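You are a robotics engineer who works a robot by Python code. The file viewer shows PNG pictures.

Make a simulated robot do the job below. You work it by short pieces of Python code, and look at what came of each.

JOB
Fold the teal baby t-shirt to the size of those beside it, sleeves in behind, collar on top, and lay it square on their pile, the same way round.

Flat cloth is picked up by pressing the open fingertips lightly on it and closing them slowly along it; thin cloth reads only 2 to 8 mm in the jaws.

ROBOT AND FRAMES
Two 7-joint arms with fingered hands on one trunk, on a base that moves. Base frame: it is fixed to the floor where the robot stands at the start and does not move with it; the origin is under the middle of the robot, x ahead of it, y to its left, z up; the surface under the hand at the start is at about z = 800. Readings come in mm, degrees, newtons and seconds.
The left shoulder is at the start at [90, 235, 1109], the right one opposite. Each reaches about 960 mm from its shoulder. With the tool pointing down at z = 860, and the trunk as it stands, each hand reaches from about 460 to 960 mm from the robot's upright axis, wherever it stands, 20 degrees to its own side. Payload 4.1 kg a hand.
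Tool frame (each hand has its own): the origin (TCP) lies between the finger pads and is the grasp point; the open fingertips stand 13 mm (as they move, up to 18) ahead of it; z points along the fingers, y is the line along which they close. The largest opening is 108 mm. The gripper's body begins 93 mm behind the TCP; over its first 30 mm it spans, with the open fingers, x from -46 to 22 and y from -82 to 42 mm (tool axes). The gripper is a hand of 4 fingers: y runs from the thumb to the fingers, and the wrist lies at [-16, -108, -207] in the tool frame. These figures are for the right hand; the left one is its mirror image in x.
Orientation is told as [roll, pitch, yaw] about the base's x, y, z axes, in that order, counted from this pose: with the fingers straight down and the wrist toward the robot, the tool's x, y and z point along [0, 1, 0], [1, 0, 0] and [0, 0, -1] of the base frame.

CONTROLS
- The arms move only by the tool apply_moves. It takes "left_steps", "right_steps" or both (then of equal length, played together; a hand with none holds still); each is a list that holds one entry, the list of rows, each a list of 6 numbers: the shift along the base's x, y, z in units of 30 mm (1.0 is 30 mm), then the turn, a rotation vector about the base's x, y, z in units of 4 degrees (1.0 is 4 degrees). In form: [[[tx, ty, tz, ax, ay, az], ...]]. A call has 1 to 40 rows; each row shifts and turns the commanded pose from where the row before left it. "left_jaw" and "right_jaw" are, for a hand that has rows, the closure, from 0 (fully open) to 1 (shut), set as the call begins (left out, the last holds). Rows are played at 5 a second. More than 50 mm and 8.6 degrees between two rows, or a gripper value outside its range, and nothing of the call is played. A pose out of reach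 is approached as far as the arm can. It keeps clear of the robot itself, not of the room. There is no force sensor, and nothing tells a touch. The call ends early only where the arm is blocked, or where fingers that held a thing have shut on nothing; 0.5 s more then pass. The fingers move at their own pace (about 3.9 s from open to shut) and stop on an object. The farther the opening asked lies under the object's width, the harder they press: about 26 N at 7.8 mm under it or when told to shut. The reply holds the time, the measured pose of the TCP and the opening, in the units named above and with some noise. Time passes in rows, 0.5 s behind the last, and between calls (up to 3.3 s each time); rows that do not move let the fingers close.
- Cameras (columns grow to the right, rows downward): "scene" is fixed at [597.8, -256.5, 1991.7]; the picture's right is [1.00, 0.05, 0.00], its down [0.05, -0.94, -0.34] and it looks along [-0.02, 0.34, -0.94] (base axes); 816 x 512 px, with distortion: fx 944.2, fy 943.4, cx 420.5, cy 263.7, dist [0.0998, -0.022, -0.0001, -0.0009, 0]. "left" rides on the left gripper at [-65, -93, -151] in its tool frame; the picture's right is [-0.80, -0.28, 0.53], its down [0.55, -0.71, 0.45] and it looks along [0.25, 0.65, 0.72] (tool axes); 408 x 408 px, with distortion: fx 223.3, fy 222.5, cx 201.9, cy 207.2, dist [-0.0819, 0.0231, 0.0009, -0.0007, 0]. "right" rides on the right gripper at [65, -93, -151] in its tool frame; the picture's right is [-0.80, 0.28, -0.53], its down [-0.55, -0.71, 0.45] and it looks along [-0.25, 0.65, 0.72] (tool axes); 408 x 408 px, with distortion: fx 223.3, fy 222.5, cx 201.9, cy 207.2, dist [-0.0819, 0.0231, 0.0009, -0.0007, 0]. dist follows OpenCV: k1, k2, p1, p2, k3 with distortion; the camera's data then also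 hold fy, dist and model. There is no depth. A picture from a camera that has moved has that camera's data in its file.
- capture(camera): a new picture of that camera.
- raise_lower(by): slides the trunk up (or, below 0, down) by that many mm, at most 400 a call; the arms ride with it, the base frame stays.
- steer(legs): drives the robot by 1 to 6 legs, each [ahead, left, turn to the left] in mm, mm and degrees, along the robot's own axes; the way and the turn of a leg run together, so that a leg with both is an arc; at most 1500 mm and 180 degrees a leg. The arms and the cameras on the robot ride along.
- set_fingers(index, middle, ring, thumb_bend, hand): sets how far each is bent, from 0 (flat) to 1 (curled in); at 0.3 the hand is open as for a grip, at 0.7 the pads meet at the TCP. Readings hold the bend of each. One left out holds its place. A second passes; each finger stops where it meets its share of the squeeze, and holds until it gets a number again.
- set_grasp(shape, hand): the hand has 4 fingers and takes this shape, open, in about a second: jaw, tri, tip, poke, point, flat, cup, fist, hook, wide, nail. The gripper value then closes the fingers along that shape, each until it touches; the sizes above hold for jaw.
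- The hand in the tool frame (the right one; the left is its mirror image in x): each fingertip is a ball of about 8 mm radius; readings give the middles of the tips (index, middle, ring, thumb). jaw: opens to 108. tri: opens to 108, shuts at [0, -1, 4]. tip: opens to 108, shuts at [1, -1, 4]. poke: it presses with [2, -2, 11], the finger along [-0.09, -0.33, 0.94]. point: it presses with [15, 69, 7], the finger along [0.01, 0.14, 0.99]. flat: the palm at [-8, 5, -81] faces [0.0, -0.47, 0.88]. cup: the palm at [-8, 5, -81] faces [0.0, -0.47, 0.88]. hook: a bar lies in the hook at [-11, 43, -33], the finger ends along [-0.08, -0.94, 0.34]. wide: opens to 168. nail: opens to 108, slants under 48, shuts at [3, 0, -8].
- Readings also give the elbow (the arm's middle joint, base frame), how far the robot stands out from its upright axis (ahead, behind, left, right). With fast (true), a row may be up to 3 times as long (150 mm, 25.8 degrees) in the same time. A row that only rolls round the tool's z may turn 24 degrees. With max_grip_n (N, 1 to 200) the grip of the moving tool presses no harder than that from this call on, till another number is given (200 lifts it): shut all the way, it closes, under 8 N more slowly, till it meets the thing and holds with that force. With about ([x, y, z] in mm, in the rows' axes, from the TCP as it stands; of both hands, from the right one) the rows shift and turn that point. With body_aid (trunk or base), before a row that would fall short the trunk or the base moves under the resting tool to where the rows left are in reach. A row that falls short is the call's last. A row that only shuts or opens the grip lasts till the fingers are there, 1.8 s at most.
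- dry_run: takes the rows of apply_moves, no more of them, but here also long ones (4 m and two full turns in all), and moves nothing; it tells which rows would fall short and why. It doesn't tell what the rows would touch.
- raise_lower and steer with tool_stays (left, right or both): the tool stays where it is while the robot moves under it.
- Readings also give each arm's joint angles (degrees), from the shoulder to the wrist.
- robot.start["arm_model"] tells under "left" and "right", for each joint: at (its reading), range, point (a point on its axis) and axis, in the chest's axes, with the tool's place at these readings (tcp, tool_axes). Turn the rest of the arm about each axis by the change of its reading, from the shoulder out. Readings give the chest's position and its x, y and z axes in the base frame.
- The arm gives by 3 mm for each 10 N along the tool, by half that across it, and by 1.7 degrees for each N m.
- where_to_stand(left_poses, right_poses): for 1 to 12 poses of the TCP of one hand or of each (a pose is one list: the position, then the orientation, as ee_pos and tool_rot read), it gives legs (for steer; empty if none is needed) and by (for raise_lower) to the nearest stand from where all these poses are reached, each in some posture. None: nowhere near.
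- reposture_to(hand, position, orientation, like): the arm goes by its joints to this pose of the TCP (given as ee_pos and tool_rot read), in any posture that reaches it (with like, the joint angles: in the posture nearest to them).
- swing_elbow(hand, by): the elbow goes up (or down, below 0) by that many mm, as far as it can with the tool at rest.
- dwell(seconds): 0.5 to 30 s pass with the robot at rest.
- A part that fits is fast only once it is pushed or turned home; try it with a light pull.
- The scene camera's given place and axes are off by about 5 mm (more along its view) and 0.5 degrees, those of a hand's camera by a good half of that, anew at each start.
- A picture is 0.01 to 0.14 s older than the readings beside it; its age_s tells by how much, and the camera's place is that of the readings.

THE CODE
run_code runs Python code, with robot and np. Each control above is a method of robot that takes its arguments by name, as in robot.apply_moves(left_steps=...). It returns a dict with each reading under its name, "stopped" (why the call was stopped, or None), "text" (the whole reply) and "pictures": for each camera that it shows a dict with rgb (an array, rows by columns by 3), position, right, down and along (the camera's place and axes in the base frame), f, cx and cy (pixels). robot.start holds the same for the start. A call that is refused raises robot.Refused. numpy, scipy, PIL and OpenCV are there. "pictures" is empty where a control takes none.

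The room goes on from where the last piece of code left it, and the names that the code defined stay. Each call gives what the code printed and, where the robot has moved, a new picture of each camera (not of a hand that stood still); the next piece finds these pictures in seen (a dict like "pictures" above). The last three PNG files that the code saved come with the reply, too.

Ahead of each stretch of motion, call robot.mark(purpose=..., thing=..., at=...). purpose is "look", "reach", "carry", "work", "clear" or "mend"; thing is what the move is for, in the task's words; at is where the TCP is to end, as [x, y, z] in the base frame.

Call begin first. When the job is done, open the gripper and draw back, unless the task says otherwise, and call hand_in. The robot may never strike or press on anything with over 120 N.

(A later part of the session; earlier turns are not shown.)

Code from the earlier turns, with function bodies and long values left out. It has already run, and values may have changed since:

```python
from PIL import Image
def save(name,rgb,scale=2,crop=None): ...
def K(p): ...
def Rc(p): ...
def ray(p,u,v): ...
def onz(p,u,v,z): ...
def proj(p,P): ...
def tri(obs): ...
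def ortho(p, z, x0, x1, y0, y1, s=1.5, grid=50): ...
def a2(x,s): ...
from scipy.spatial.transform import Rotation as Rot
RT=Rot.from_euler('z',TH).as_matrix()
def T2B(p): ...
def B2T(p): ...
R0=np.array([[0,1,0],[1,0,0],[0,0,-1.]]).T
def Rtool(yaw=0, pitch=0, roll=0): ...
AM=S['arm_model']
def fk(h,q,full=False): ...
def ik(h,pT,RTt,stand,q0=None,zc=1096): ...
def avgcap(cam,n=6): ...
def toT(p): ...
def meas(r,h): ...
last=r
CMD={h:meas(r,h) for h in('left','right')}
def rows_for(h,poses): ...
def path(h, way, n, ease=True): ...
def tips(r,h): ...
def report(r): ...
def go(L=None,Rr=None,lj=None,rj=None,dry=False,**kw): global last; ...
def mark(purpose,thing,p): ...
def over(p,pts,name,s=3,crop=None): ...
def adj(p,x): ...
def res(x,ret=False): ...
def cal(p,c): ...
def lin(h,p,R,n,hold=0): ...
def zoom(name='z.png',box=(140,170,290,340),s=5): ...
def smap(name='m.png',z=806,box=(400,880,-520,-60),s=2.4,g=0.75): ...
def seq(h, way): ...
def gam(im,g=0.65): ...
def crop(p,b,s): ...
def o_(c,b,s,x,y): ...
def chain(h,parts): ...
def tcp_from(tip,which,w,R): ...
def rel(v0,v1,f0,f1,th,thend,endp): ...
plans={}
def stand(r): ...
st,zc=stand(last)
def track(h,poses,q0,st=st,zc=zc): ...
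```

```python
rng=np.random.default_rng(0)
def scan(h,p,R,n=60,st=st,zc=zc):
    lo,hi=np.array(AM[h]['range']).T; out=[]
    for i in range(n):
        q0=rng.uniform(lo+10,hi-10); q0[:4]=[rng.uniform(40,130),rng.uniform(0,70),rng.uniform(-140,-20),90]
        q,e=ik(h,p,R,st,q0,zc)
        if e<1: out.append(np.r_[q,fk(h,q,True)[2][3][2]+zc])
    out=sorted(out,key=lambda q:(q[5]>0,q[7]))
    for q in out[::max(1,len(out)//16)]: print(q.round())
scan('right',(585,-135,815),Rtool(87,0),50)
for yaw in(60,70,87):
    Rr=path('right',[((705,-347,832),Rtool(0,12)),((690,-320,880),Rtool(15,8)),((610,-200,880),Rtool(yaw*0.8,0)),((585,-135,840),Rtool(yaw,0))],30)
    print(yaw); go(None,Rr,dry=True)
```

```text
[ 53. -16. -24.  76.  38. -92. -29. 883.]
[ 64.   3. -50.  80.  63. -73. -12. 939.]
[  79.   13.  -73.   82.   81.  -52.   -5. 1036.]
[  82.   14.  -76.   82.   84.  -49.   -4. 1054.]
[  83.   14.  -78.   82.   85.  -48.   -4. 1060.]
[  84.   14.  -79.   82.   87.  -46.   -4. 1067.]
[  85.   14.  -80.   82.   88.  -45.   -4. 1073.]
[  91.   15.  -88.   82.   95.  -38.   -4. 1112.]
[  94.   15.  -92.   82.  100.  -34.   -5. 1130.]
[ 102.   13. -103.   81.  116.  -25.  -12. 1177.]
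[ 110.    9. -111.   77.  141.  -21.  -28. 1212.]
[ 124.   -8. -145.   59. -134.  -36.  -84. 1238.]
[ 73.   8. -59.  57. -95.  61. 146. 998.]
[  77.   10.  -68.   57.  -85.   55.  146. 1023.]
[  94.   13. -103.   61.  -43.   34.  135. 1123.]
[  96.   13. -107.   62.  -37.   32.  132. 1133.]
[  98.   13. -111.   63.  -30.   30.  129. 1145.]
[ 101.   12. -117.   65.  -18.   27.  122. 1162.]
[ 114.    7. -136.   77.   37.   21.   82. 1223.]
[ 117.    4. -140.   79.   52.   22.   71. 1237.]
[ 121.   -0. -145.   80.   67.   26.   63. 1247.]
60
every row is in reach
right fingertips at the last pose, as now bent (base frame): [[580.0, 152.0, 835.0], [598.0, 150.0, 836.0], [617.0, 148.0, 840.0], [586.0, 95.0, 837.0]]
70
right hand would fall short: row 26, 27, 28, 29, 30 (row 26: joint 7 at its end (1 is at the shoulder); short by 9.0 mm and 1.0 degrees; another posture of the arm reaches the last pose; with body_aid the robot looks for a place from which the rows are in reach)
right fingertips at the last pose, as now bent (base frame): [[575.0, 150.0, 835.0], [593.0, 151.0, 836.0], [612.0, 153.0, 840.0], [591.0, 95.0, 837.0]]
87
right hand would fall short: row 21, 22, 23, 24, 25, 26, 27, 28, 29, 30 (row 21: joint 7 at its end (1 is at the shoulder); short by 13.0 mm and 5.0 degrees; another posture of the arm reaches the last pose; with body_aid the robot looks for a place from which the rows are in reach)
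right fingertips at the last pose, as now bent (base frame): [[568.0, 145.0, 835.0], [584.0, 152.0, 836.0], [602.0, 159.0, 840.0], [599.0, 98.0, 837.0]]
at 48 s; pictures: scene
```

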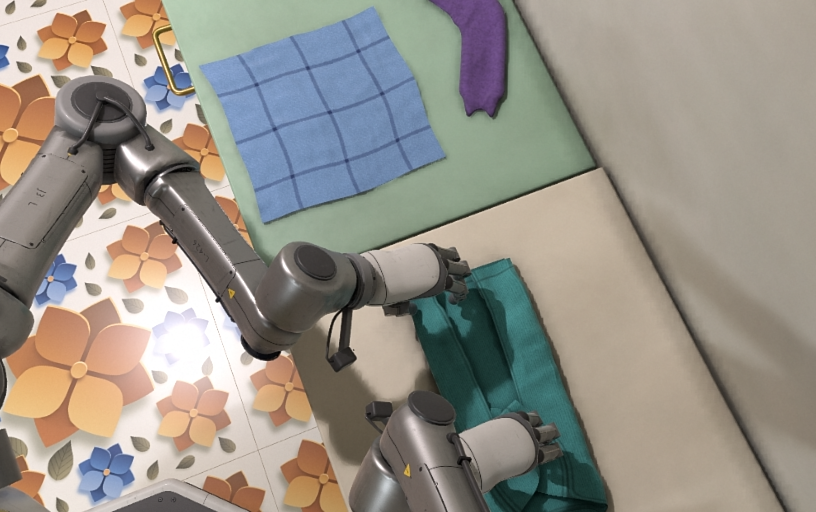

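```python
qa,e=ik('right',(690,-345,915),Rtool(10,10),st,last['right_joint angles'],zc); print(qa.round(),e)
qb,e=ik('right',(585,-175,905),Rtool(87,0),st,[85,20,-80,90,88,-48,-4],zc); print(qb.round(),e)
off=np.array([st[0]+4,st[1],zc])
for s in np.linspace(0,1,11):
    q=qa+(qb-qa)*s; P,R,pts=fk('right',q,True); P=P+off
    print(round(s,1),'tcp',P.round(),'cam',(P+R@[65,-93,-151]).round(),'knuck',(P+R@[-10,50,-60]).round(),'wrist',(pts[6]+off).round(),'j6',(pts[5]+off).round())
track('right',[((585,-135,815),Rtool(87,0)),((585,-285,960),Rtool(87,10)),((580,-420,835),Rtool(87,20))],qb)
```

```text
[ 110.   36. -106.   89. -116.   48.  -95.] 0.010716480075921466
[ 89.  23. -75.  91.  93. -51.  -3.] 0.0008934829326633014
0.0 tcp [ 690. -345.  915.] cam [ 563. -301. 1048.] knuck [ 730. -348.  983.] wrist [ 592. -379. 1063.] j6 [ 552. -386. 1100.]
0.1 tcp [ 611. -251.  917.] cam [ 543. -260. 1093.] knuck [ 669. -284.  959.] wrist [ 560. -338. 1067.] j6 [ 533. -358. 1111.]
0.2 tcp [ 556. -168.  967.] cam [ 549. -240. 1142.] knuck [ 614. -221.  969.] wrist [ 536. -302. 1086.] j6 [ 522. -335. 1128.]
0.3 tcp [ 541. -110. 1041.] cam [ 575. -239. 1174.] knuck [ 579. -167. 1004.] wrist [ 527. -274. 1115.] j6 [ 519. -317. 1147.]
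0.4 tcp [ 567.  -81. 1111.] cam [ 608. -251. 1181.] knuck [ 569. -128. 1048.] wrist [ 533. -255. 1143.] j6 [ 525. -305. 1165.]
0.5 tcp [ 620.  -80. 1151.] cam [ 632. -268. 1162.] knuck [ 582. -106. 1087.] wrist [ 551. -246. 1163.] j6 [ 538. -298. 1177.]
0.6 tcp [ 679.  -98. 1146.] cam [ 639. -281. 1126.] knuck [ 611.  -99. 1106.] wrist [ 576. -244. 1169.] j6 [ 556. -294. 1181.]
0.7 tcp [ 717. -123. 1099.] cam [ 623. -287. 1088.] knuck [ 641. -102. 1097.] wrist [ 600. -247. 1158.] j6 [ 574. -293. 1175.]
0.8 tcp [ 716. -147. 1027.] cam [ 591. -284. 1060.] knuck [ 656. -111. 1062.] wrist [ 614. -250. 1133.] j6 [ 588. -291. 1159.]
0.9 tcp [ 670. -164.  953.] cam [ 551. -275. 1049.] knuck [ 643. -119. 1012.] wrist [ 614. -252. 1100.] j6 [ 596. -289. 1137.]
1.0 tcp [ 585. -175.  905.] cam [ 515. -264. 1056.] knuck [ 598. -126.  965.] wrist [ 597. -251. 1068.] j6 [ 595. -284. 1112.]
right [ 585 -135  815] [ 84.  14. -80.  82.  87. -45.  -4.] 0.0 elbow [ 466. -559. 1071.]
right [ 585 -285  960] [ 83.  42. -67. 106.  99. -48.  -9.] 0.0 elbow [ 444. -737. 1125.]
right [ 580 -420  835] [ 58.  55. -59. 110. 108. -41. -37.] 0.0 elbow [ 362. -851. 1024.]
at 48 s; pictures: none, as the robot has not moved
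```

```python
mark('work','smooth the near sleeve of the teal t-shirt',(715,-357,832))
Rr=chain('right',[([((650,-356,832.5),Rtool(0,12)),((700,-358,832),Rtool(0,12)),((720,-356,860),Rtool(3,11)),((700,-350,915),Rtool(10,10))],22,True)])
L=chain('left',[([((594,-138,855),Rtool(-5,10)),((630,-115,885),Rtool(-45,3)),((680,-95,875),Rtool(-90,0))],22,True)])
go(L,Rr,dry=True)
r=go(L,Rr)
p=smap()
zoom(box=(0,0,408,408),s=2)
```

```text
every row is in reach
left fingertips at the last pose, as now bent (base frame): [[659.0, 171.0, 872.0], [677.0, 178.0, 872.0], [692.0, 185.0, 876.0], [646.0, 225.0, 873.0]]
right fingertips at the last pose, as now bent (base frame): [[800.0, 0.0, 915.0], [810.0, -15.0, 916.0], [820.0, -31.0, 920.0], [760.0, -41.0, 907.0]]
t 52.9 stopped None
left pos [679.  -94.6 876.1] err [-1.   0.4  1.1] roterr [-0.   0.1 -0. ] w 40.6 bend [0.55, 0.55, 0.55, 0.55] q [63.5, 58.7, -48.5, 83.2, 111.9, -78.6, -56.0]
   tips tool [[-8.8, 27.6, 4.2], [9.8, 27.8, 4.7], [27.3, 28.5, 0.5], [2.4, -27.4, 2.8]] 
   tips table [[670.2, -122.2, 871.9], [688.8, -122.4, 871.4], [706.3, -123.1, 875.6], [681.4, -67.2, 873.3]]
right pos [ 699.6 -349.7  915.4] err [-0.4  0.3  0.4] roterr [ 0.  -0.1 -0.1] w 40.2 bend [0.55, 0.55, 0.55, 0.55] q [111.9, 35.6, -107.9, 88.6, -114.9, 46.3, -94.8]
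   tips tool [[8.7, 28.4, 4.0], [-9.5, 28.4, 3.7], [-28.3, 28.3, 0.3], [-1.8, -28.6, 2.6]] 
   tips table [[726.4, -336.2, 916.4], [729.4, -354.2, 916.7], [732.0, -372.8, 920.1], [672.7, -356.3, 907.8]]
scene [0. 0. 0.]
at 53 s; pictures: scene, right, left, m.png, z.png
```

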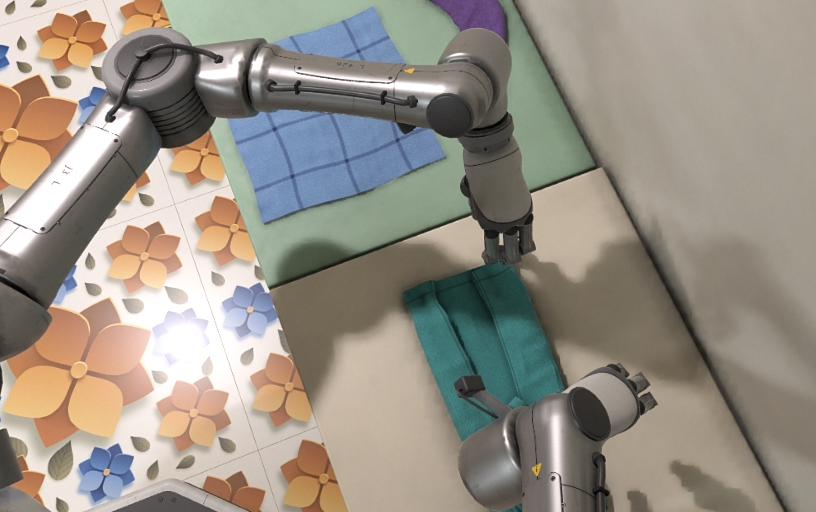

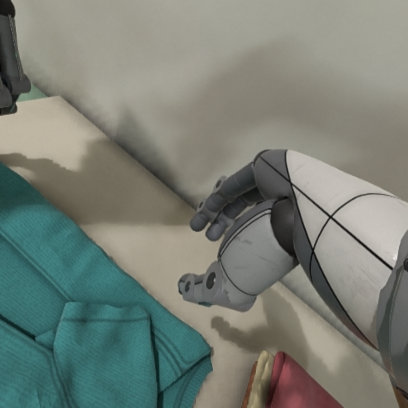

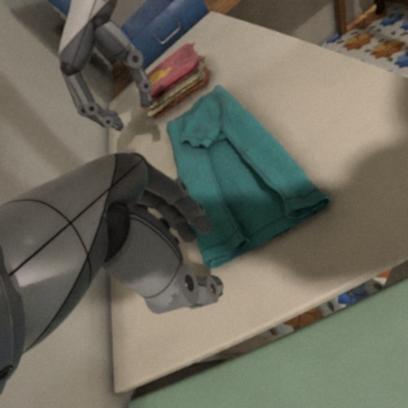

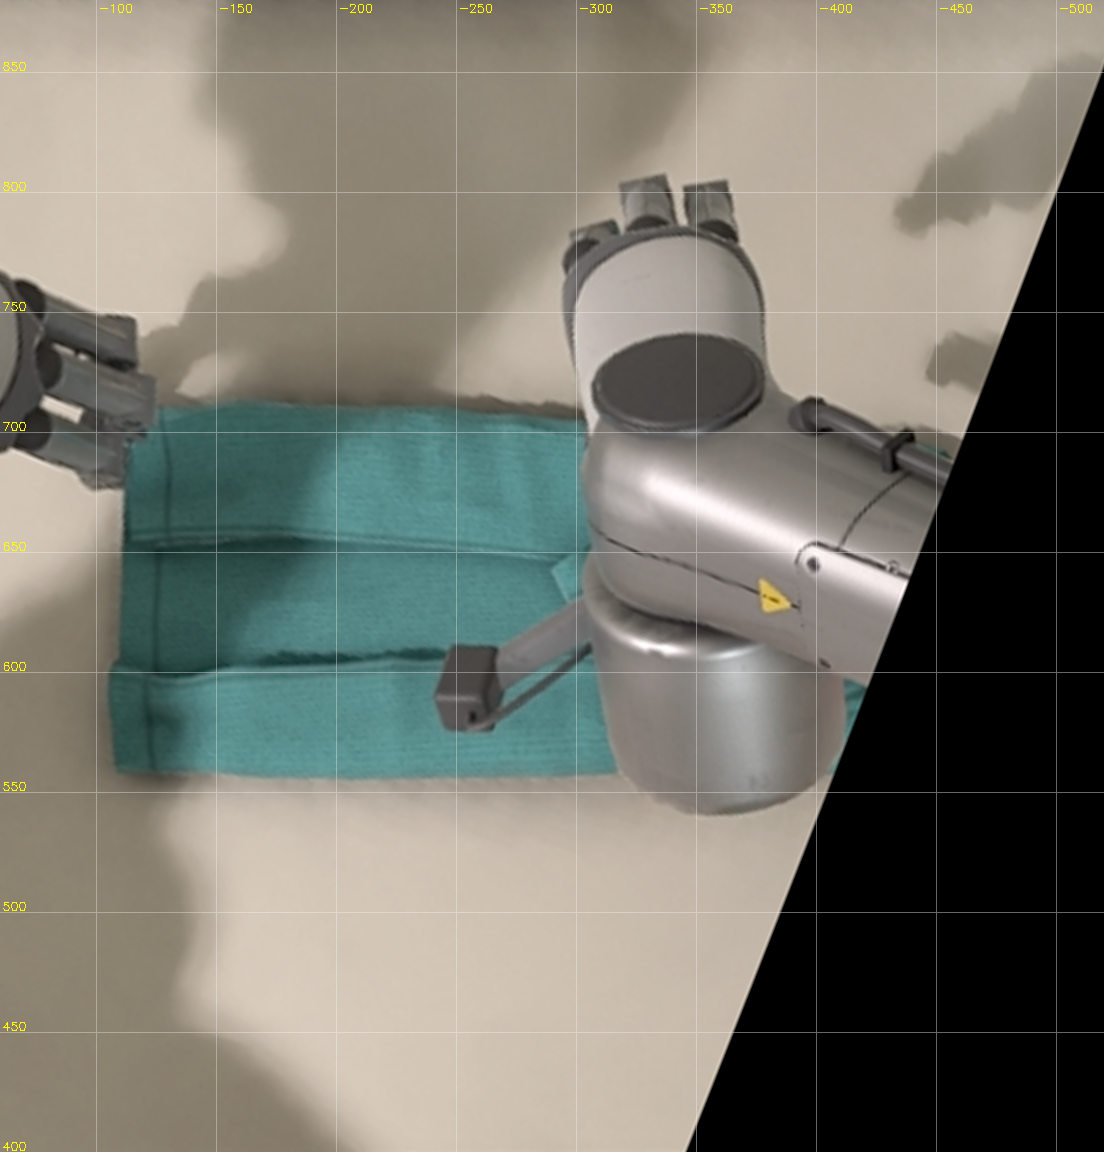

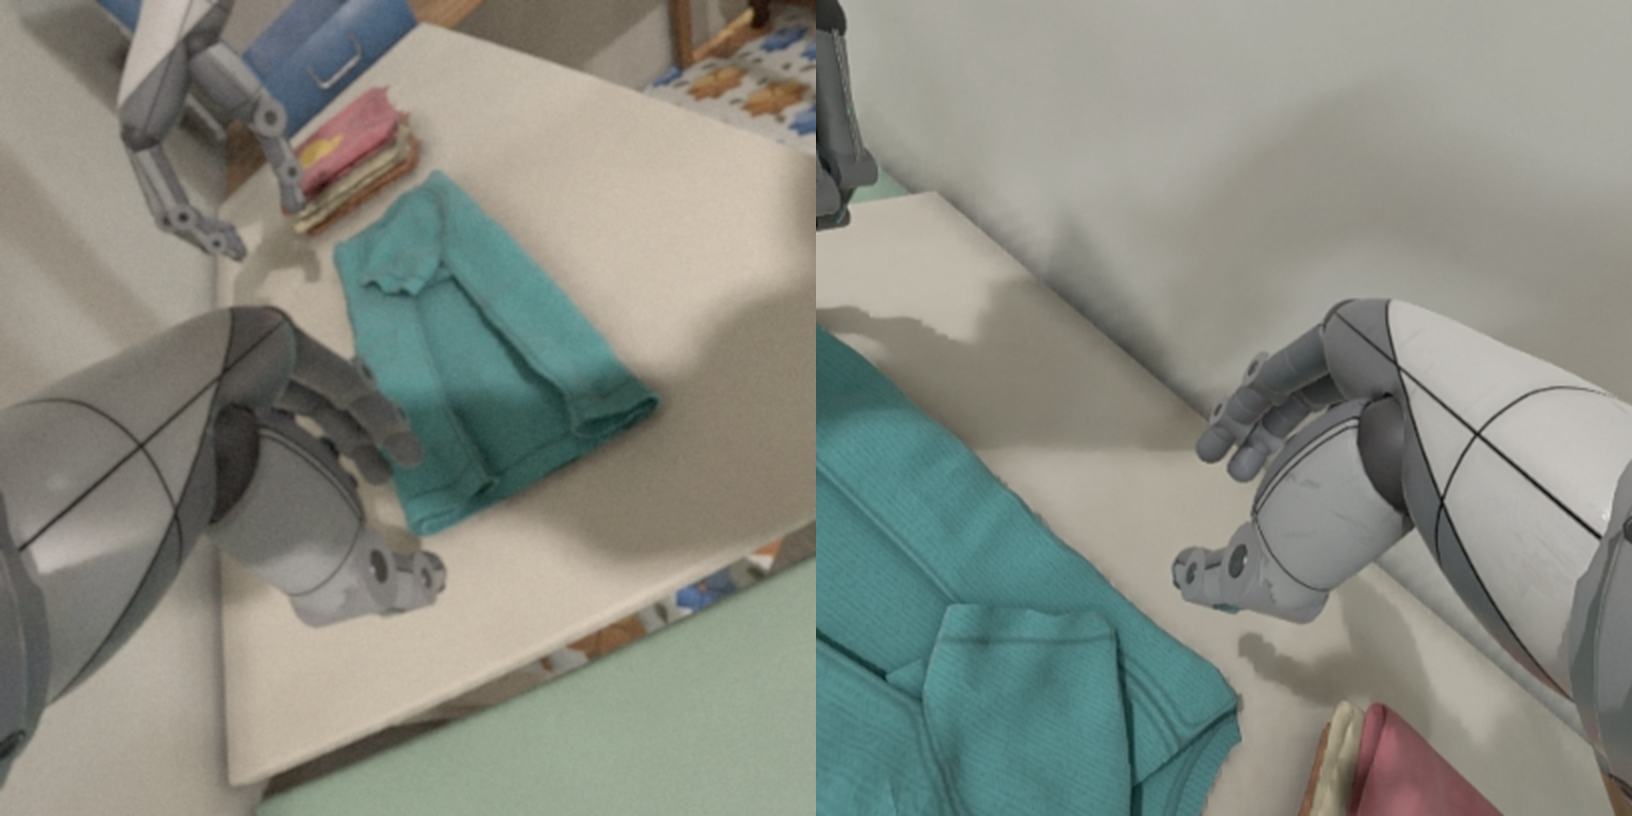

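```python
P6={c:cal(avgcap(c,5),c) for c in('scene','left','right')}
Image.fromarray(gam(np.hstack([ortho(P6['right'],805,520,760,-560,-260,3),ortho(P6['left'],805,520,760,-520,-80,3)]),0.75)).save('a.png')
Image.fromarray(crop(P6['left'],(180,160,350,290),7)).save('b.png')
```

```text
scene [0. 0. 0.]
left [0. 0. 0.]
right [0. 0. 0.]
at 53 s; pictures: b.png
```

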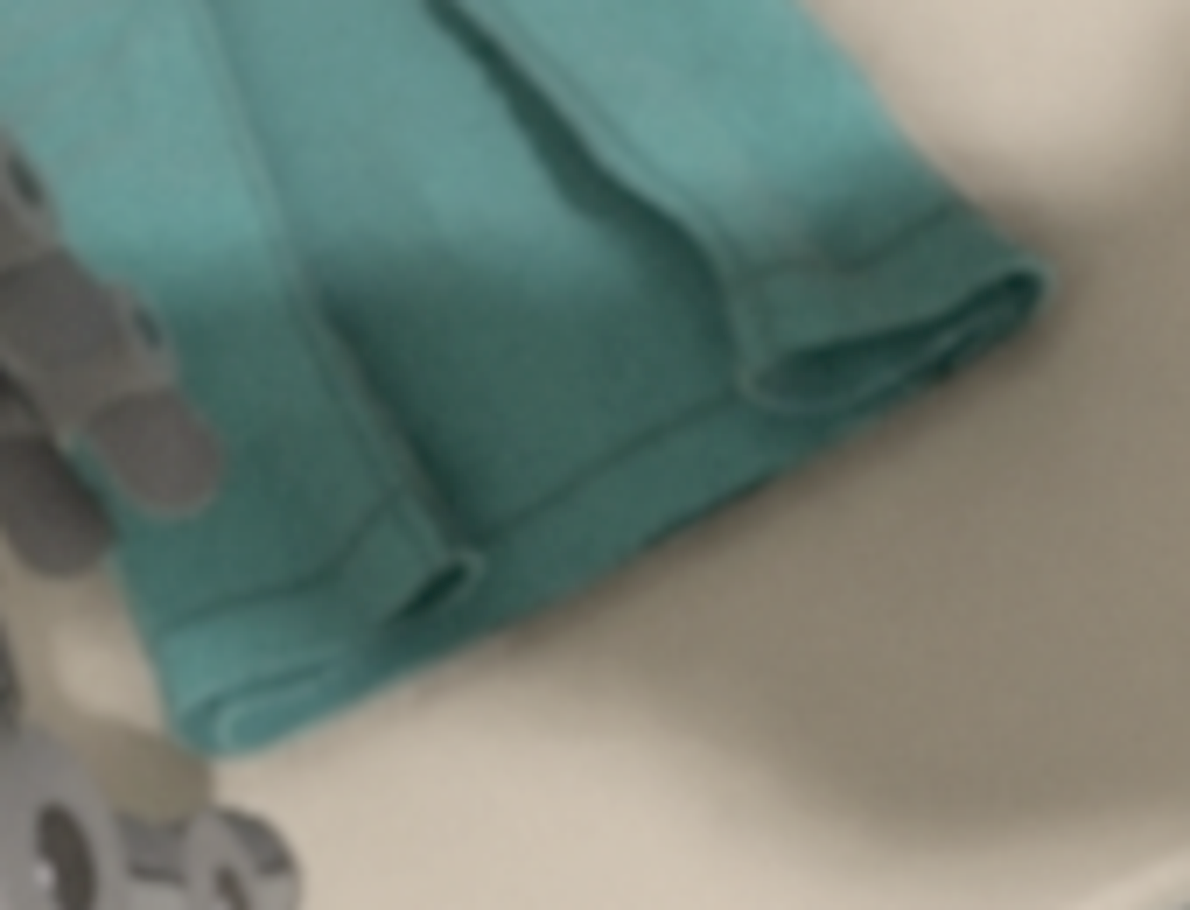

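```python
Image.fromarray(gam(ortho(P6['right'],805,520,760,-560,-260,3.5),0.75)).save('a.png')
Image.fromarray(gam(ortho(P6['left'],805,520,760,-520,-80,3),0.75)).save('c.png')
```

```text
at 53 s; pictures: a.png, c.png
```

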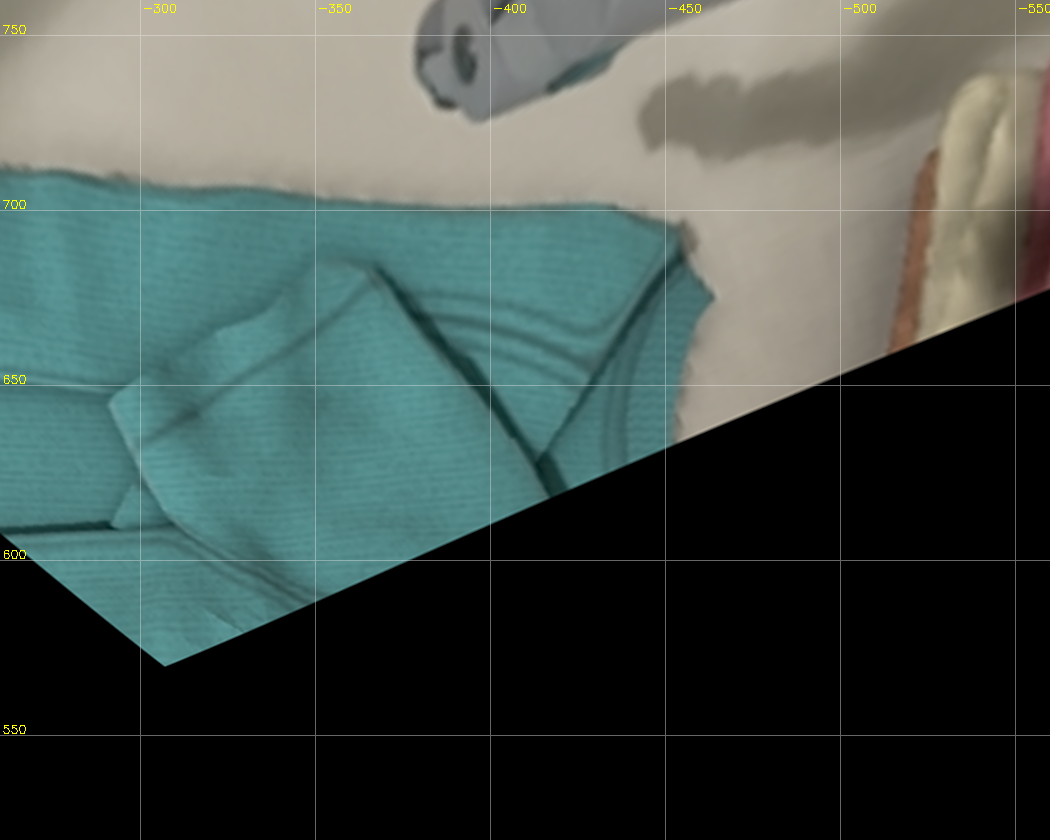

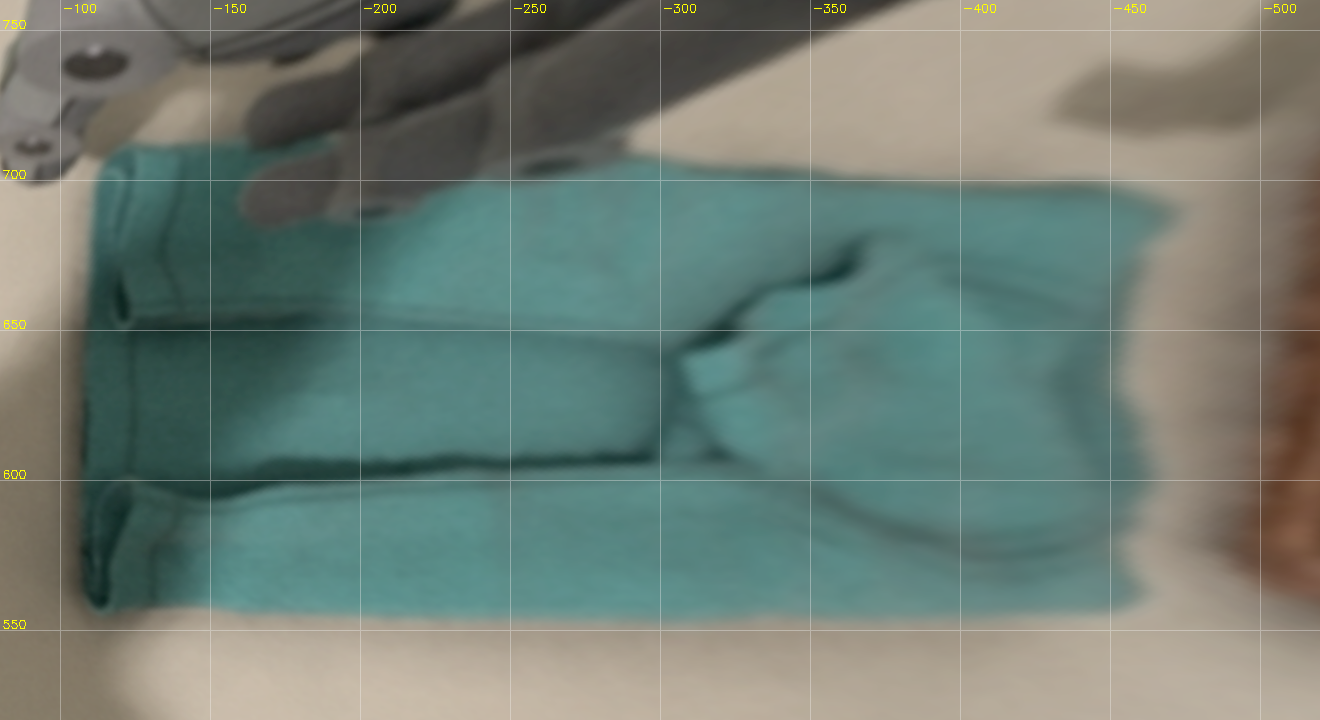

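```python
def rpy(R): return [float(x) for x in Rot.from_matrix(RT@R@R0.T).as_euler('xyz',degrees=True)]
pT=np.array([585,-235,905.]); Rg=Rtool(88,0)
qb,e=ik('right',pT,Rg,st,[87,25,-76,95,92,-48,-5],zc); print(qb.round(),e,rpy(Rg))
mark('reach','hem of the teal t-shirt',pT)
r=robot.reposture_to(hand='right',position=[float(x) for x in T2B(pT)],orientation=rpy(Rg),like=[float(x) for x in qb])
last=r; CMD['right']=(pT,Rg); report(r)
```

```text
[ 87.  31. -75.  98.  95. -51.  -6.] 0.0006838206257732202 [0.0, 0.0, 112.8]
t 57.4 stopped None
left pos [678.9 -93.9 875.5] err [-1.1  1.1  0.5] roterr [-0.   0.2  0.1] w 40.6 bend [0.55, 0.55, 0.55, 0.55] q [63.7, 58.9, -49.1, 83.2, 112.1, -78.2, -56.2]
   tips tool [[-8.8, 27.6, 4.2], [9.8, 27.8, 4.7], [27.3, 28.5, 0.5], [2.4, -27.4, 2.8]] 
   tips table [[670.1, -121.5, 871.3], [688.7, -121.7, 870.8], [706.3, -122.4, 874.9], [681.3, -66.5, 872.7]]
right pos [ 585.1 -234.9  904.9] err [ 0.1  0.1 -0.1] roterr [-0.  -0.1  0. ] w 40.2 bend [0.55, 0.55, 0.55, 0.55] q [87.9, 31.4, -75.0, 99.3, 93.9, -50.4, -4.0]
   tips tool [[8.7, 28.4, 4.0], [-9.5, 28.4, 3.7], [-28.3, 28.3, 0.3], [-1.8, -28.6, 2.6]] 
   tips table [[577.4, -206.2, 900.9], [595.6, -206.8, 901.2], [614.4, -207.6, 904.6], [585.9, -263.5, 902.3]]
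at 57 s; pictures: scene, right
```

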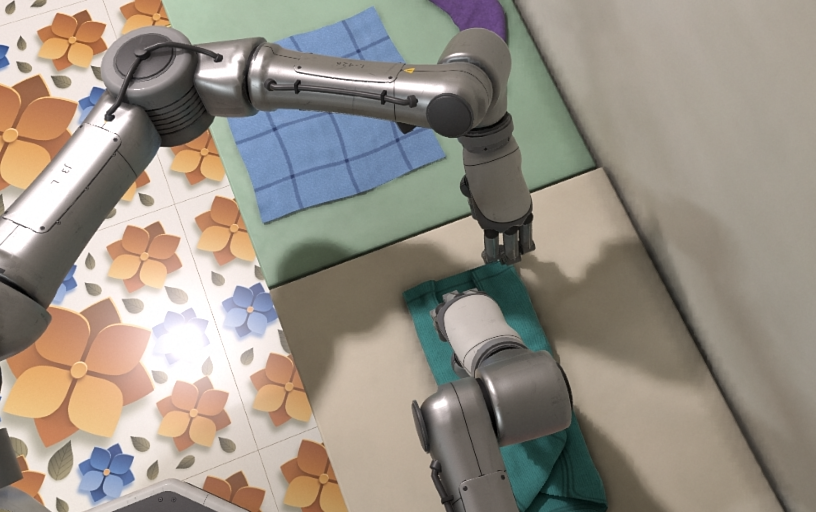

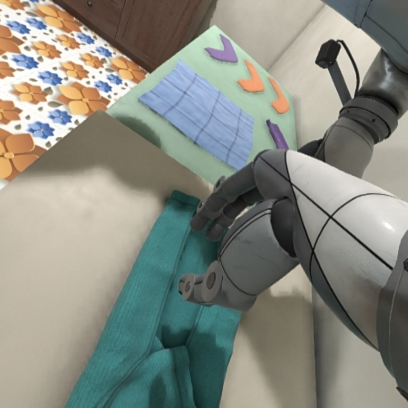

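```python
YL,YR=-92,88
Lp=[([((683,-135,850),Rtool(YL,0)),((684,-142.5,835),Rtool(YL,1)),((684,-142.5,813.3),Rtool(YL,1.5))],11,True)]
Rp=[([((582,-155,862),Rtool(YR,0)),((581,-138.5,835),Rtool(YR,1)),((581,-138.5,813.6),Rtool(YR,1.5))],11,True)]
Lf=[([((683,-200,860),Rtool(YL,0)),((680,-285,935),Rtool(YL,-10)),((675,-410,840),Rtool(YL,-25))],20,True)]
Rf=[([((581,-195,860),Rtool(YR,3)),((578,-281,935),Rtool(YR,10)),((575,-405,840),Rtool(YR,25))],20,True)]
go(chain('left',Lp+Lf),chain('right',Rp+Rf),dry=True)
```

```text
every row is in reach
left fingertips at the last pose, as now bent (base frame): [[784.0, -114.0, 826.0], [802.0, -107.0, 825.0], [818.0, -102.0, 829.0], [775.0, -64.0, 850.0]]
right fingertips at the last pose, as now bent (base frame): [[673.0, -105.0, 847.0], [690.0, -98.0, 848.0], [708.0, -92.0, 852.0], [703.0, -148.0, 825.0]]
at 57 s; pictures: scene
```

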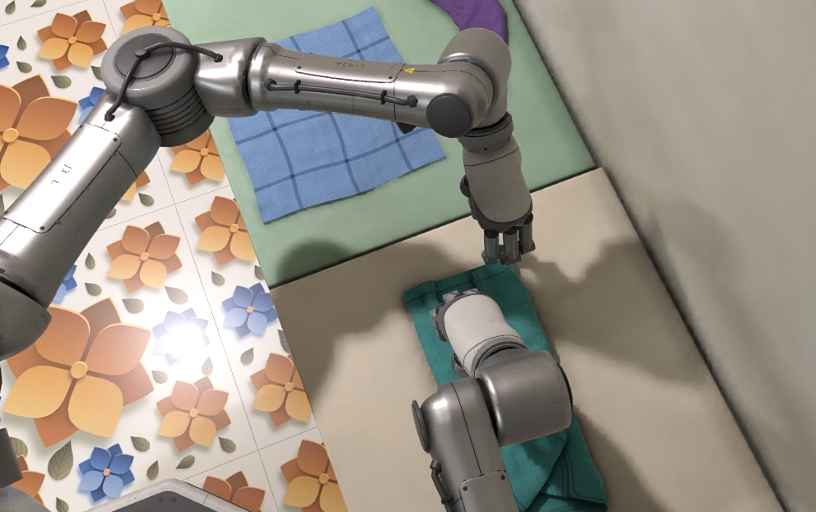

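```python
mark('reach','hem of the teal t-shirt',(581,-138.5,814))
r=go(chain('left',Lp),chain('right',Rp),lj=0.675,rj=0.675)
zoom()
```

```text
t 60.1 stopped None
left pos [ 682.3 -141.9  815.7] err [-1.7  0.6  2.4] roterr [-0.1  0.2  0.1] w 35.5 bend [0.57, 0.57, 0.57, 0.57] q [61.5, 52.9, -51.9, 81.7, 109.7, -73.3, -58.0]
   tips tool [[-8.0, 24.4, 5.2], [10.0, 24.8, 4.5], [27.1, 26.1, 0.1], [1.9, -26.6, 2.8]] 
   tips table [[673.5, -166.1, 811.2], [691.5, -167.1, 811.9], [708.5, -168.9, 816.2], [685.1, -115.4, 812.2]]
right pos [ 581.  -138.3  816.4] err [-0.   0.2  2.8] roterr [-0.1 -0.2 -0. ] w 33.5 bend [0.57, 0.57, 0.57, 0.57] q [84.4, 15.7, -80.0, 85.5, 86.3, -44.1, -3.1]
   tips tool [[8.0, 24.7, 5.2], [-9.6, 25.1, 3.6], [-27.9, 26.4, 0.4], [-2.1, -26.3, 2.9]] 
   tips table [[573.8, -113.3, 811.8], [591.4, -113.5, 813.4], [609.8, -112.9, 816.7], [582.1, -164.6, 812.9]]
at 60 s; pictures: scene, right, left, z.png
```

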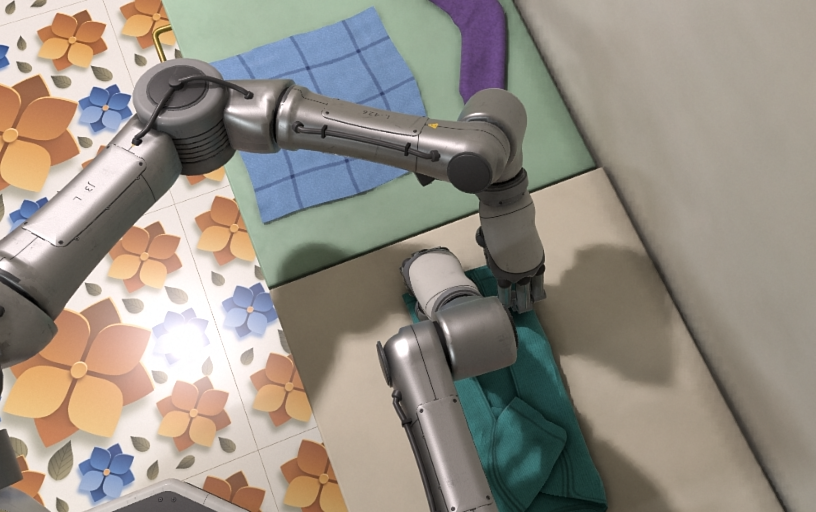

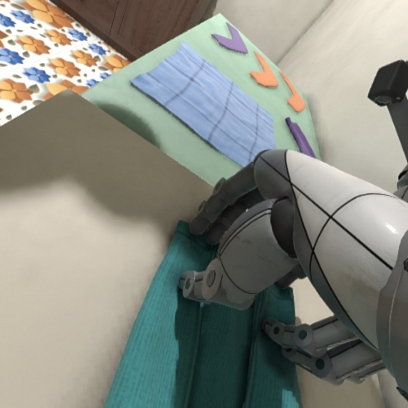

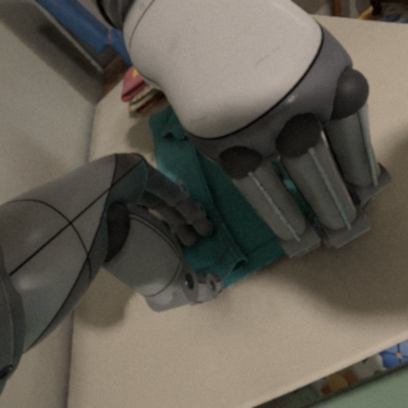

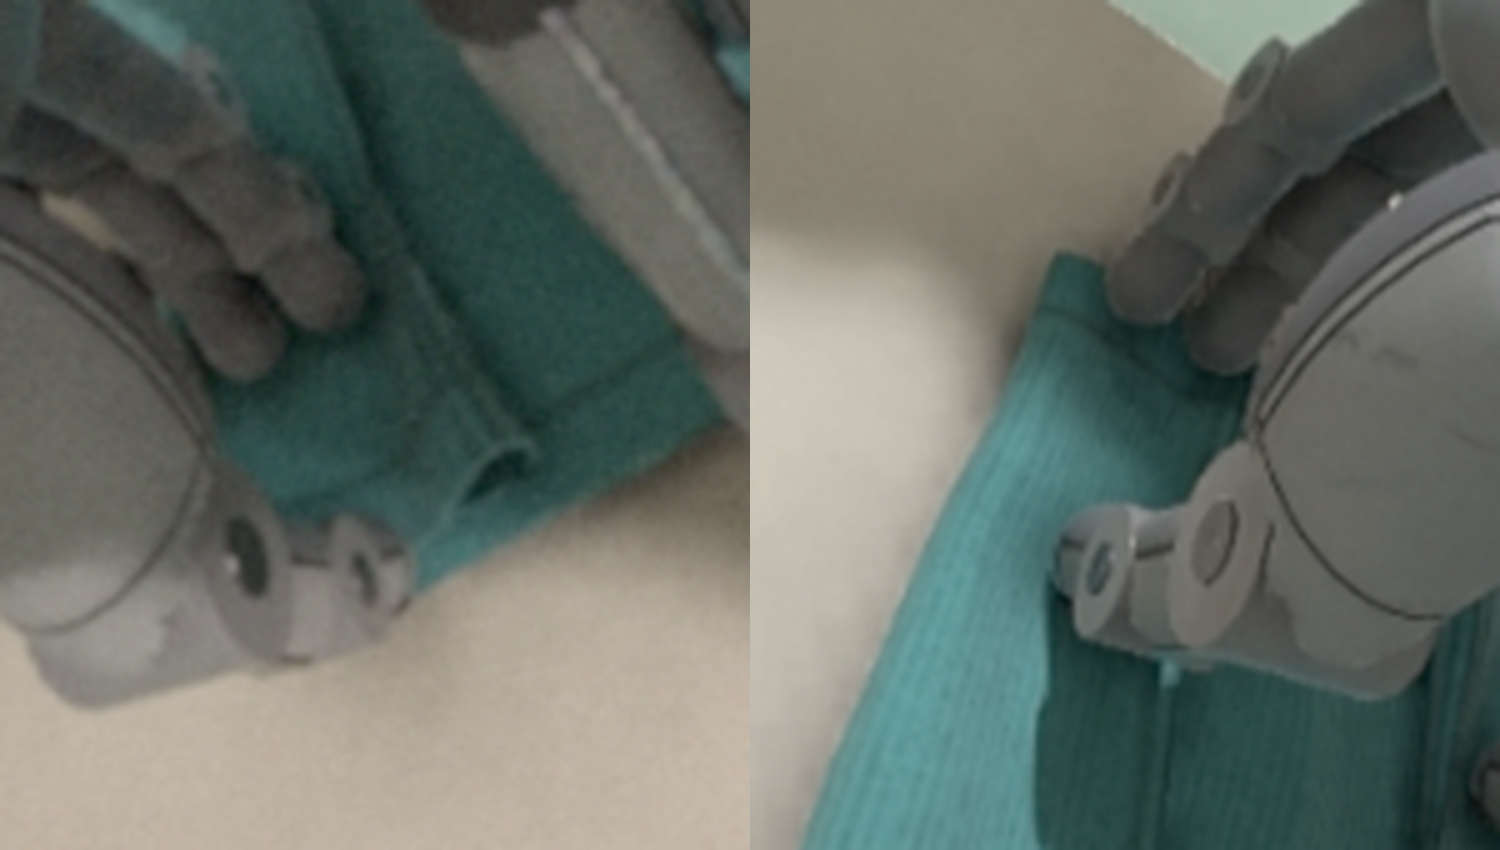

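```python
mark('work','pinch the hem of the teal t-shirt',(581,-156,814))
L=lin('left',(684,-160,812.6),Rtool(YL,2.5),6,3)
Rr=lin('right',(581,-155,813.2),Rtool(YR,1.5),6,3)
r=go(L,Rr,lj=1,rj=1)
zoom('a.png')
mark('work','fold the teal t-shirt in half',(580,-195,862))
L=path('left',[((684,-166,828),Rtool(YL,1)),((683,-198,862),Rtool(YL,-2))],7)
Rr=path('right',[((581,-161,828),Rtool(YR,2)),((580,-193,862),Rtool(YR,3))],7)
r=go(L,Rr)
zoom(box=(60,100,360,400),s=3)
```

```text
t 62.5 stopped None
left pos [ 682.4 -159.6  816.1] err [-1.6  0.4  3.5] roterr [-0.2  0.1  0.1] w 0.0 bend [0.69, 0.71, 0.72, 0.7] q [61.5, 51.8, -51.6, 82.2, 109.4, -72.3, -56.9]
   tips tool [[-9.3, 3.7, 4.4], [10.2, 4.7, 3.7], [26.6, -0.5, 1.0], [0.7, -12.4, 4.1]] 
   tips table [[673.0, -163.1, 811.9], [692.4, -164.8, 812.6], [709.0, -160.0, 815.0], [683.5, -147.4, 811.4]]
right pos [ 581.6 -155.3  816.7] err [ 0.6 -0.3  3.5] roterr [-0.2 -0.2 -0. ] w 0.0 bend [0.7, 0.7, 0.71, 0.7] q [83.7, 18.0, -79.9, 87.9, 86.1, -44.3, -3.1]
   tips tool [[10.0, 2.1, 4.4], [-7.8, 5.5, 5.1], [-27.8, 0.5, 0.0], [0.1, -12.7, 4.1]] 
   tips table [[571.7, -152.7, 812.3], [589.6, -149.9, 811.8], [609.4, -155.7, 816.8], [581.1, -167.9, 812.3]]
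t 64.9 stopped None
left pos [ 681.7 -196.7  862.9] err [-1.3  1.3  0.9] roterr [0.  0.1 0.1] w 0.0 bend [0.69, 0.71, 0.72, 0.7] q [67.5, 50.7, -53.8, 86.7, 106.1, -73.9, -47.0]
   tips tool [[-9.7, 2.9, 5.0], [11.2, 2.6, 3.3], [26.6, -0.5, 1.0], [-0.3, -11.7, 3.8]] 
   tips table [[671.9, -199.1, 857.8], [692.8, -199.5, 859.5], [708.3, -197.0, 861.9], [681.8, -184.8, 859.5]]
right pos [ 580.3 -192.8  862.3] err [0.3 0.2 0.3] roterr [-0.1  0.3  0. ] w 0.0 bend [0.69, 0.7, 0.71, 0.7] q [85.1, 25.7, -77.4, 95.7, 89.1, -45.1, -2.7]
   tips tool [[10.2, 4.7, 4.6], [-6.8, 5.6, 5.1], [-27.8, 0.5, 0.0], [0.2, -11.6, 4.1]] 
   tips table [[570.3, -187.5, 858.0], [587.3, -187.2, 857.5], [608.1, -193.3, 862.2], [579.7, -204.2, 857.6]]
at 65 s; pictures: scene, right, left, a.png, z.png
```

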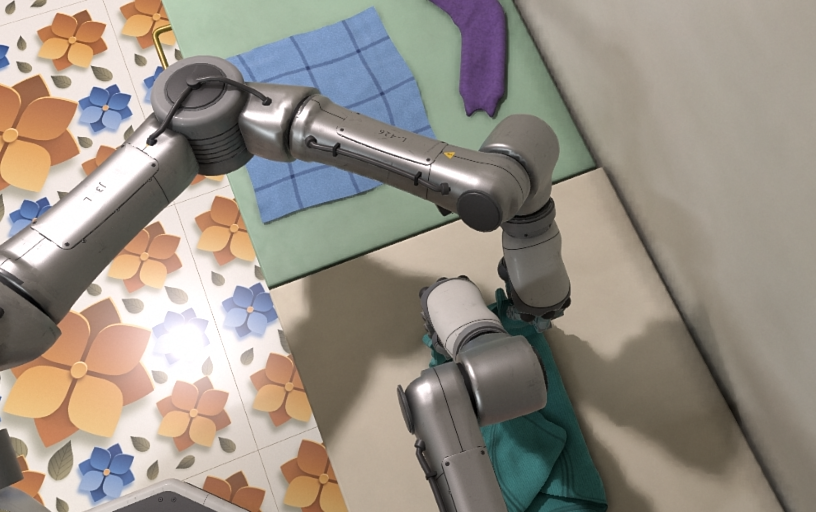

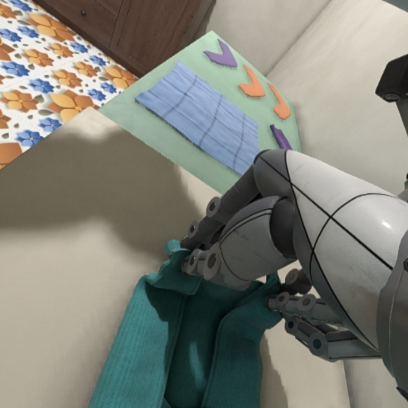

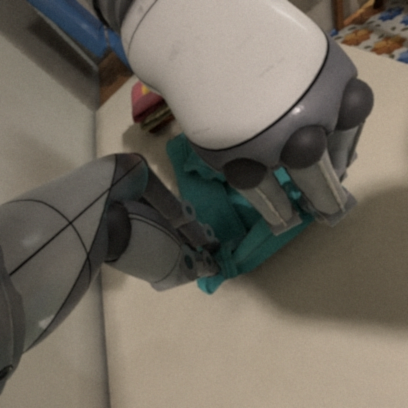

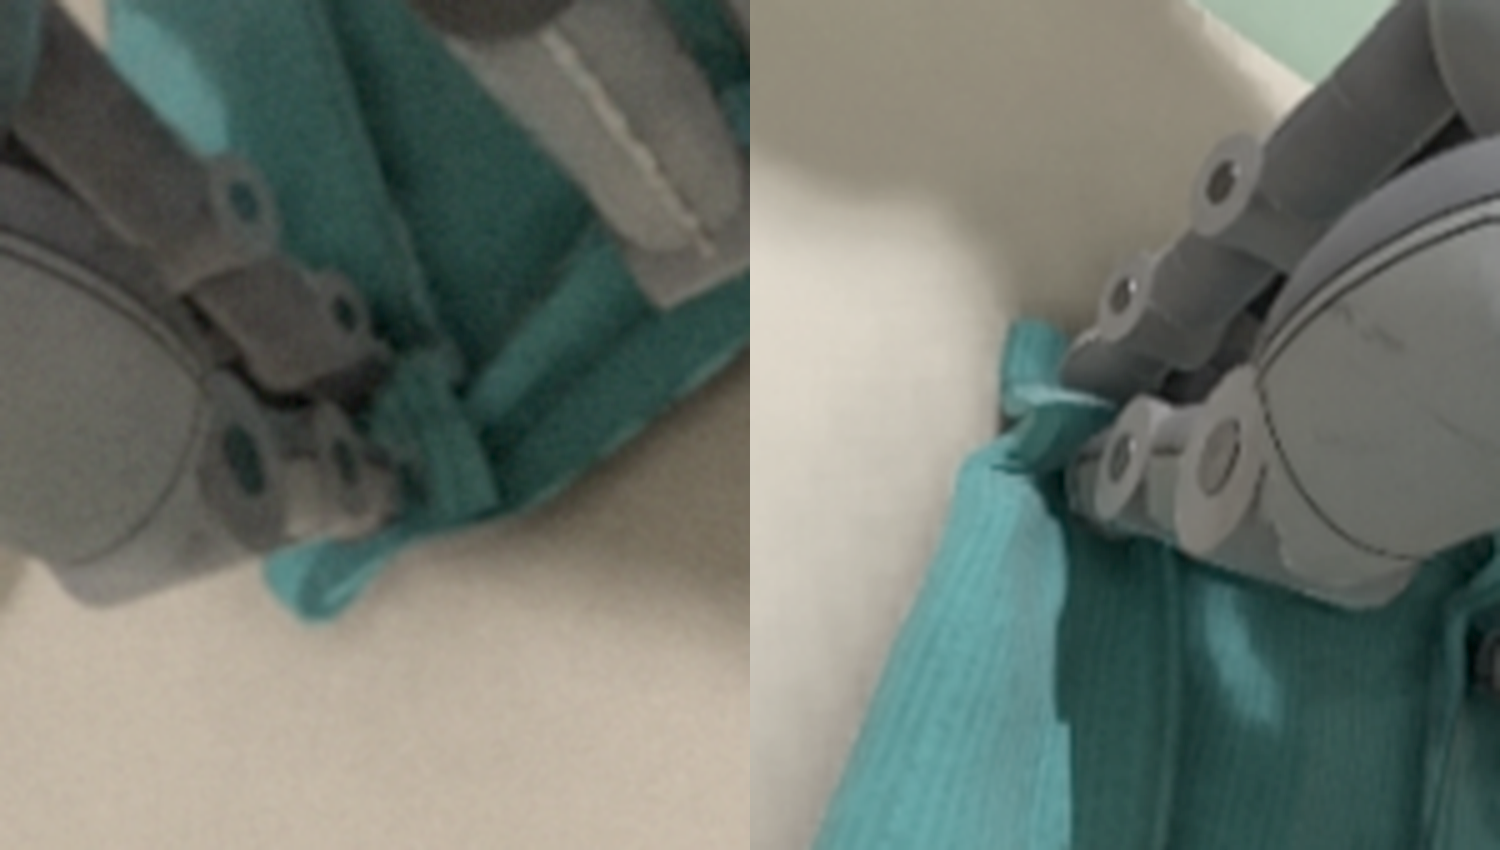

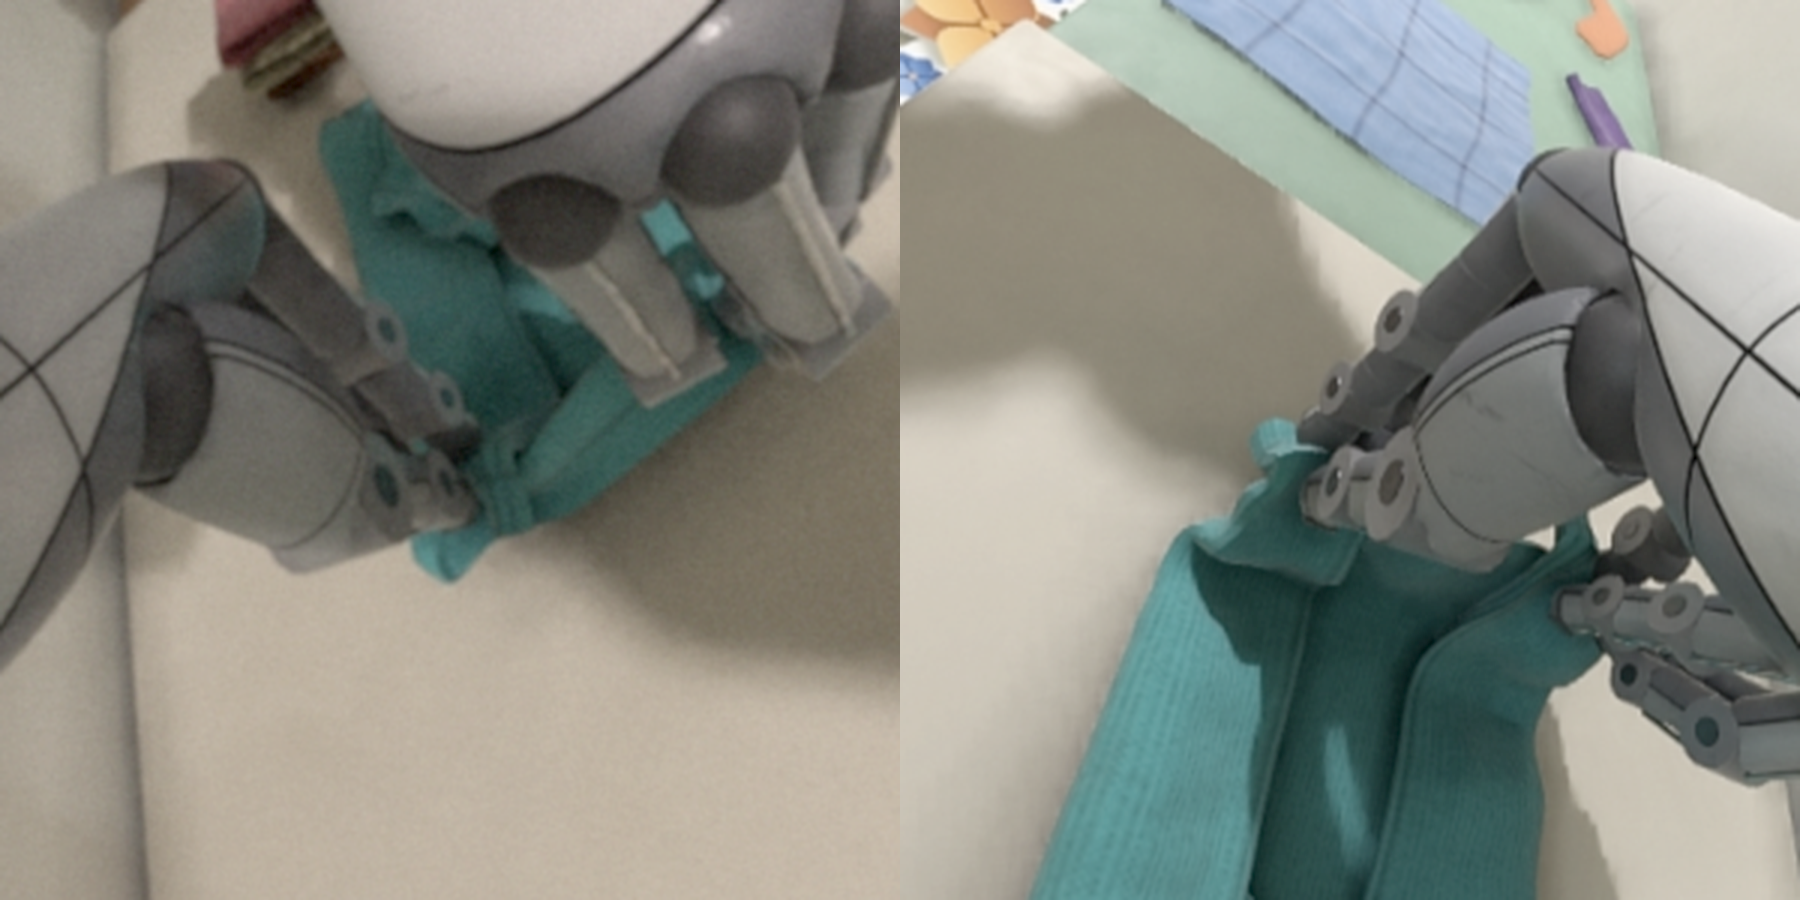

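```python
mark('work','fold the teal t-shirt in half',(575.5,-402,840))
L=path('left',[((682,-250,912),Rtool(YL,-6)),((681,-292,928),Rtool(YL,-10)),((680,-350,897),Rtool(YL,-18)),((678.5,-404,840),Rtool(YL,-25))],20)
Rr=path('right',[((579,-246,912),Rtool(YR,6)),((578,-288,928),Rtool(YR,10)),((577,-346,897),Rtool(YR,18)),((575.5,-400,840),Rtool(YR,25))],20)
go(L,Rr,dry=True)
# clearance of the hands over the pile at the end pose
for h,pl,pts in(('right',Rr,[(0,-70,-75),(-20,-82,-100),(65,-93,-151),(-16,-108,-207)]),('left',L,[(10,50,-45),(10,44,-90)])):
    p,R=pl[-1]; print(h,[(p+R@np.array(x,float)).round().tolist() for x in pts])
```

```text
every row is in reach
left fingertips at the last pose, as now bent (base frame): [[775.0, -86.0, 835.0], [794.0, -79.0, 837.0], [808.0, -71.0, 840.0], [779.0, -71.0, 842.0]]
right fingertips at the last pose, as now bent (base frame): [[679.0, -121.0, 837.0], [694.0, -112.0, 838.0], [716.0, -110.0, 840.0], [694.0, -130.0, 831.0]]
right [[572.0, -495.0, 878.0], [591.0, -517.0, 896.0], [505.0, -546.0, 938.0], [585.0, -586.0, 982.0]]
left [[686.0, -469.0, 860.0], [686.0, -482.0, 903.0]]
at 65 s; pictures: scene
```

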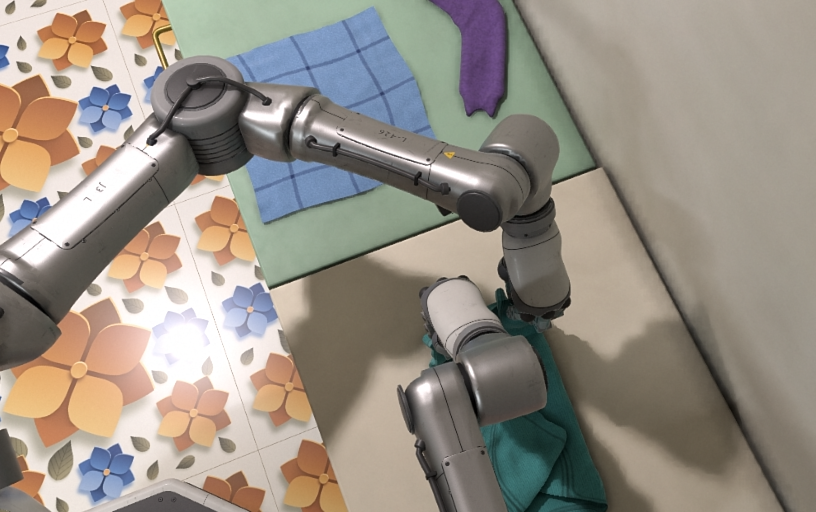

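```python
r=go(L,Rr)
p=smap(z=812)
zoom(box=(0,0,408,408),s=2)
```

```text
t 70.5 stopped None
left pos [ 677.4 -402.9  840.7] err [-1.1  1.1  0.7] roterr [-0.  -0.1 -0. ] w 0.0 bend [0.69, 0.71, 0.72, 0.7] q [83.9, 21.8, -71.1, 73.4, 90.2, -78.8, -25.3]
   tips tool [[-9.7, 2.9, 5.0], [11.2, 2.6, 3.3], [26.6, -0.5, 1.0], [-0.3, -11.7, 3.8]] 
   tips table [[667.7, -403.1, 834.9], [688.5, -404.2, 836.6], [704.0, -403.0, 840.0], [677.5, -390.7, 842.2]]
right pos [ 575.2 -399.9  840. ] err [-0.3  0.1  0. ] roterr [-0.2  0.   0.1] w 0.0 bend [0.68, 0.7, 0.71, 0.7] q [57.9, 54.2, -59.2, 111.4, 110.7, -37.3, -39.7]
   tips tool [[10.2, 4.7, 4.6], [-6.8, 5.6, 5.1], [-27.8, 0.5, 0.0], [0.7, -11.1, 3.3]] 
   tips table [[565.2, -393.4, 837.8], [582.2, -393.0, 837.7], [603.0, -400.4, 840.2], [574.2, -408.6, 832.3]]
scene [0. 0. 0.]
at 71 s; pictures: scene, right, left, m.png, z.png
```

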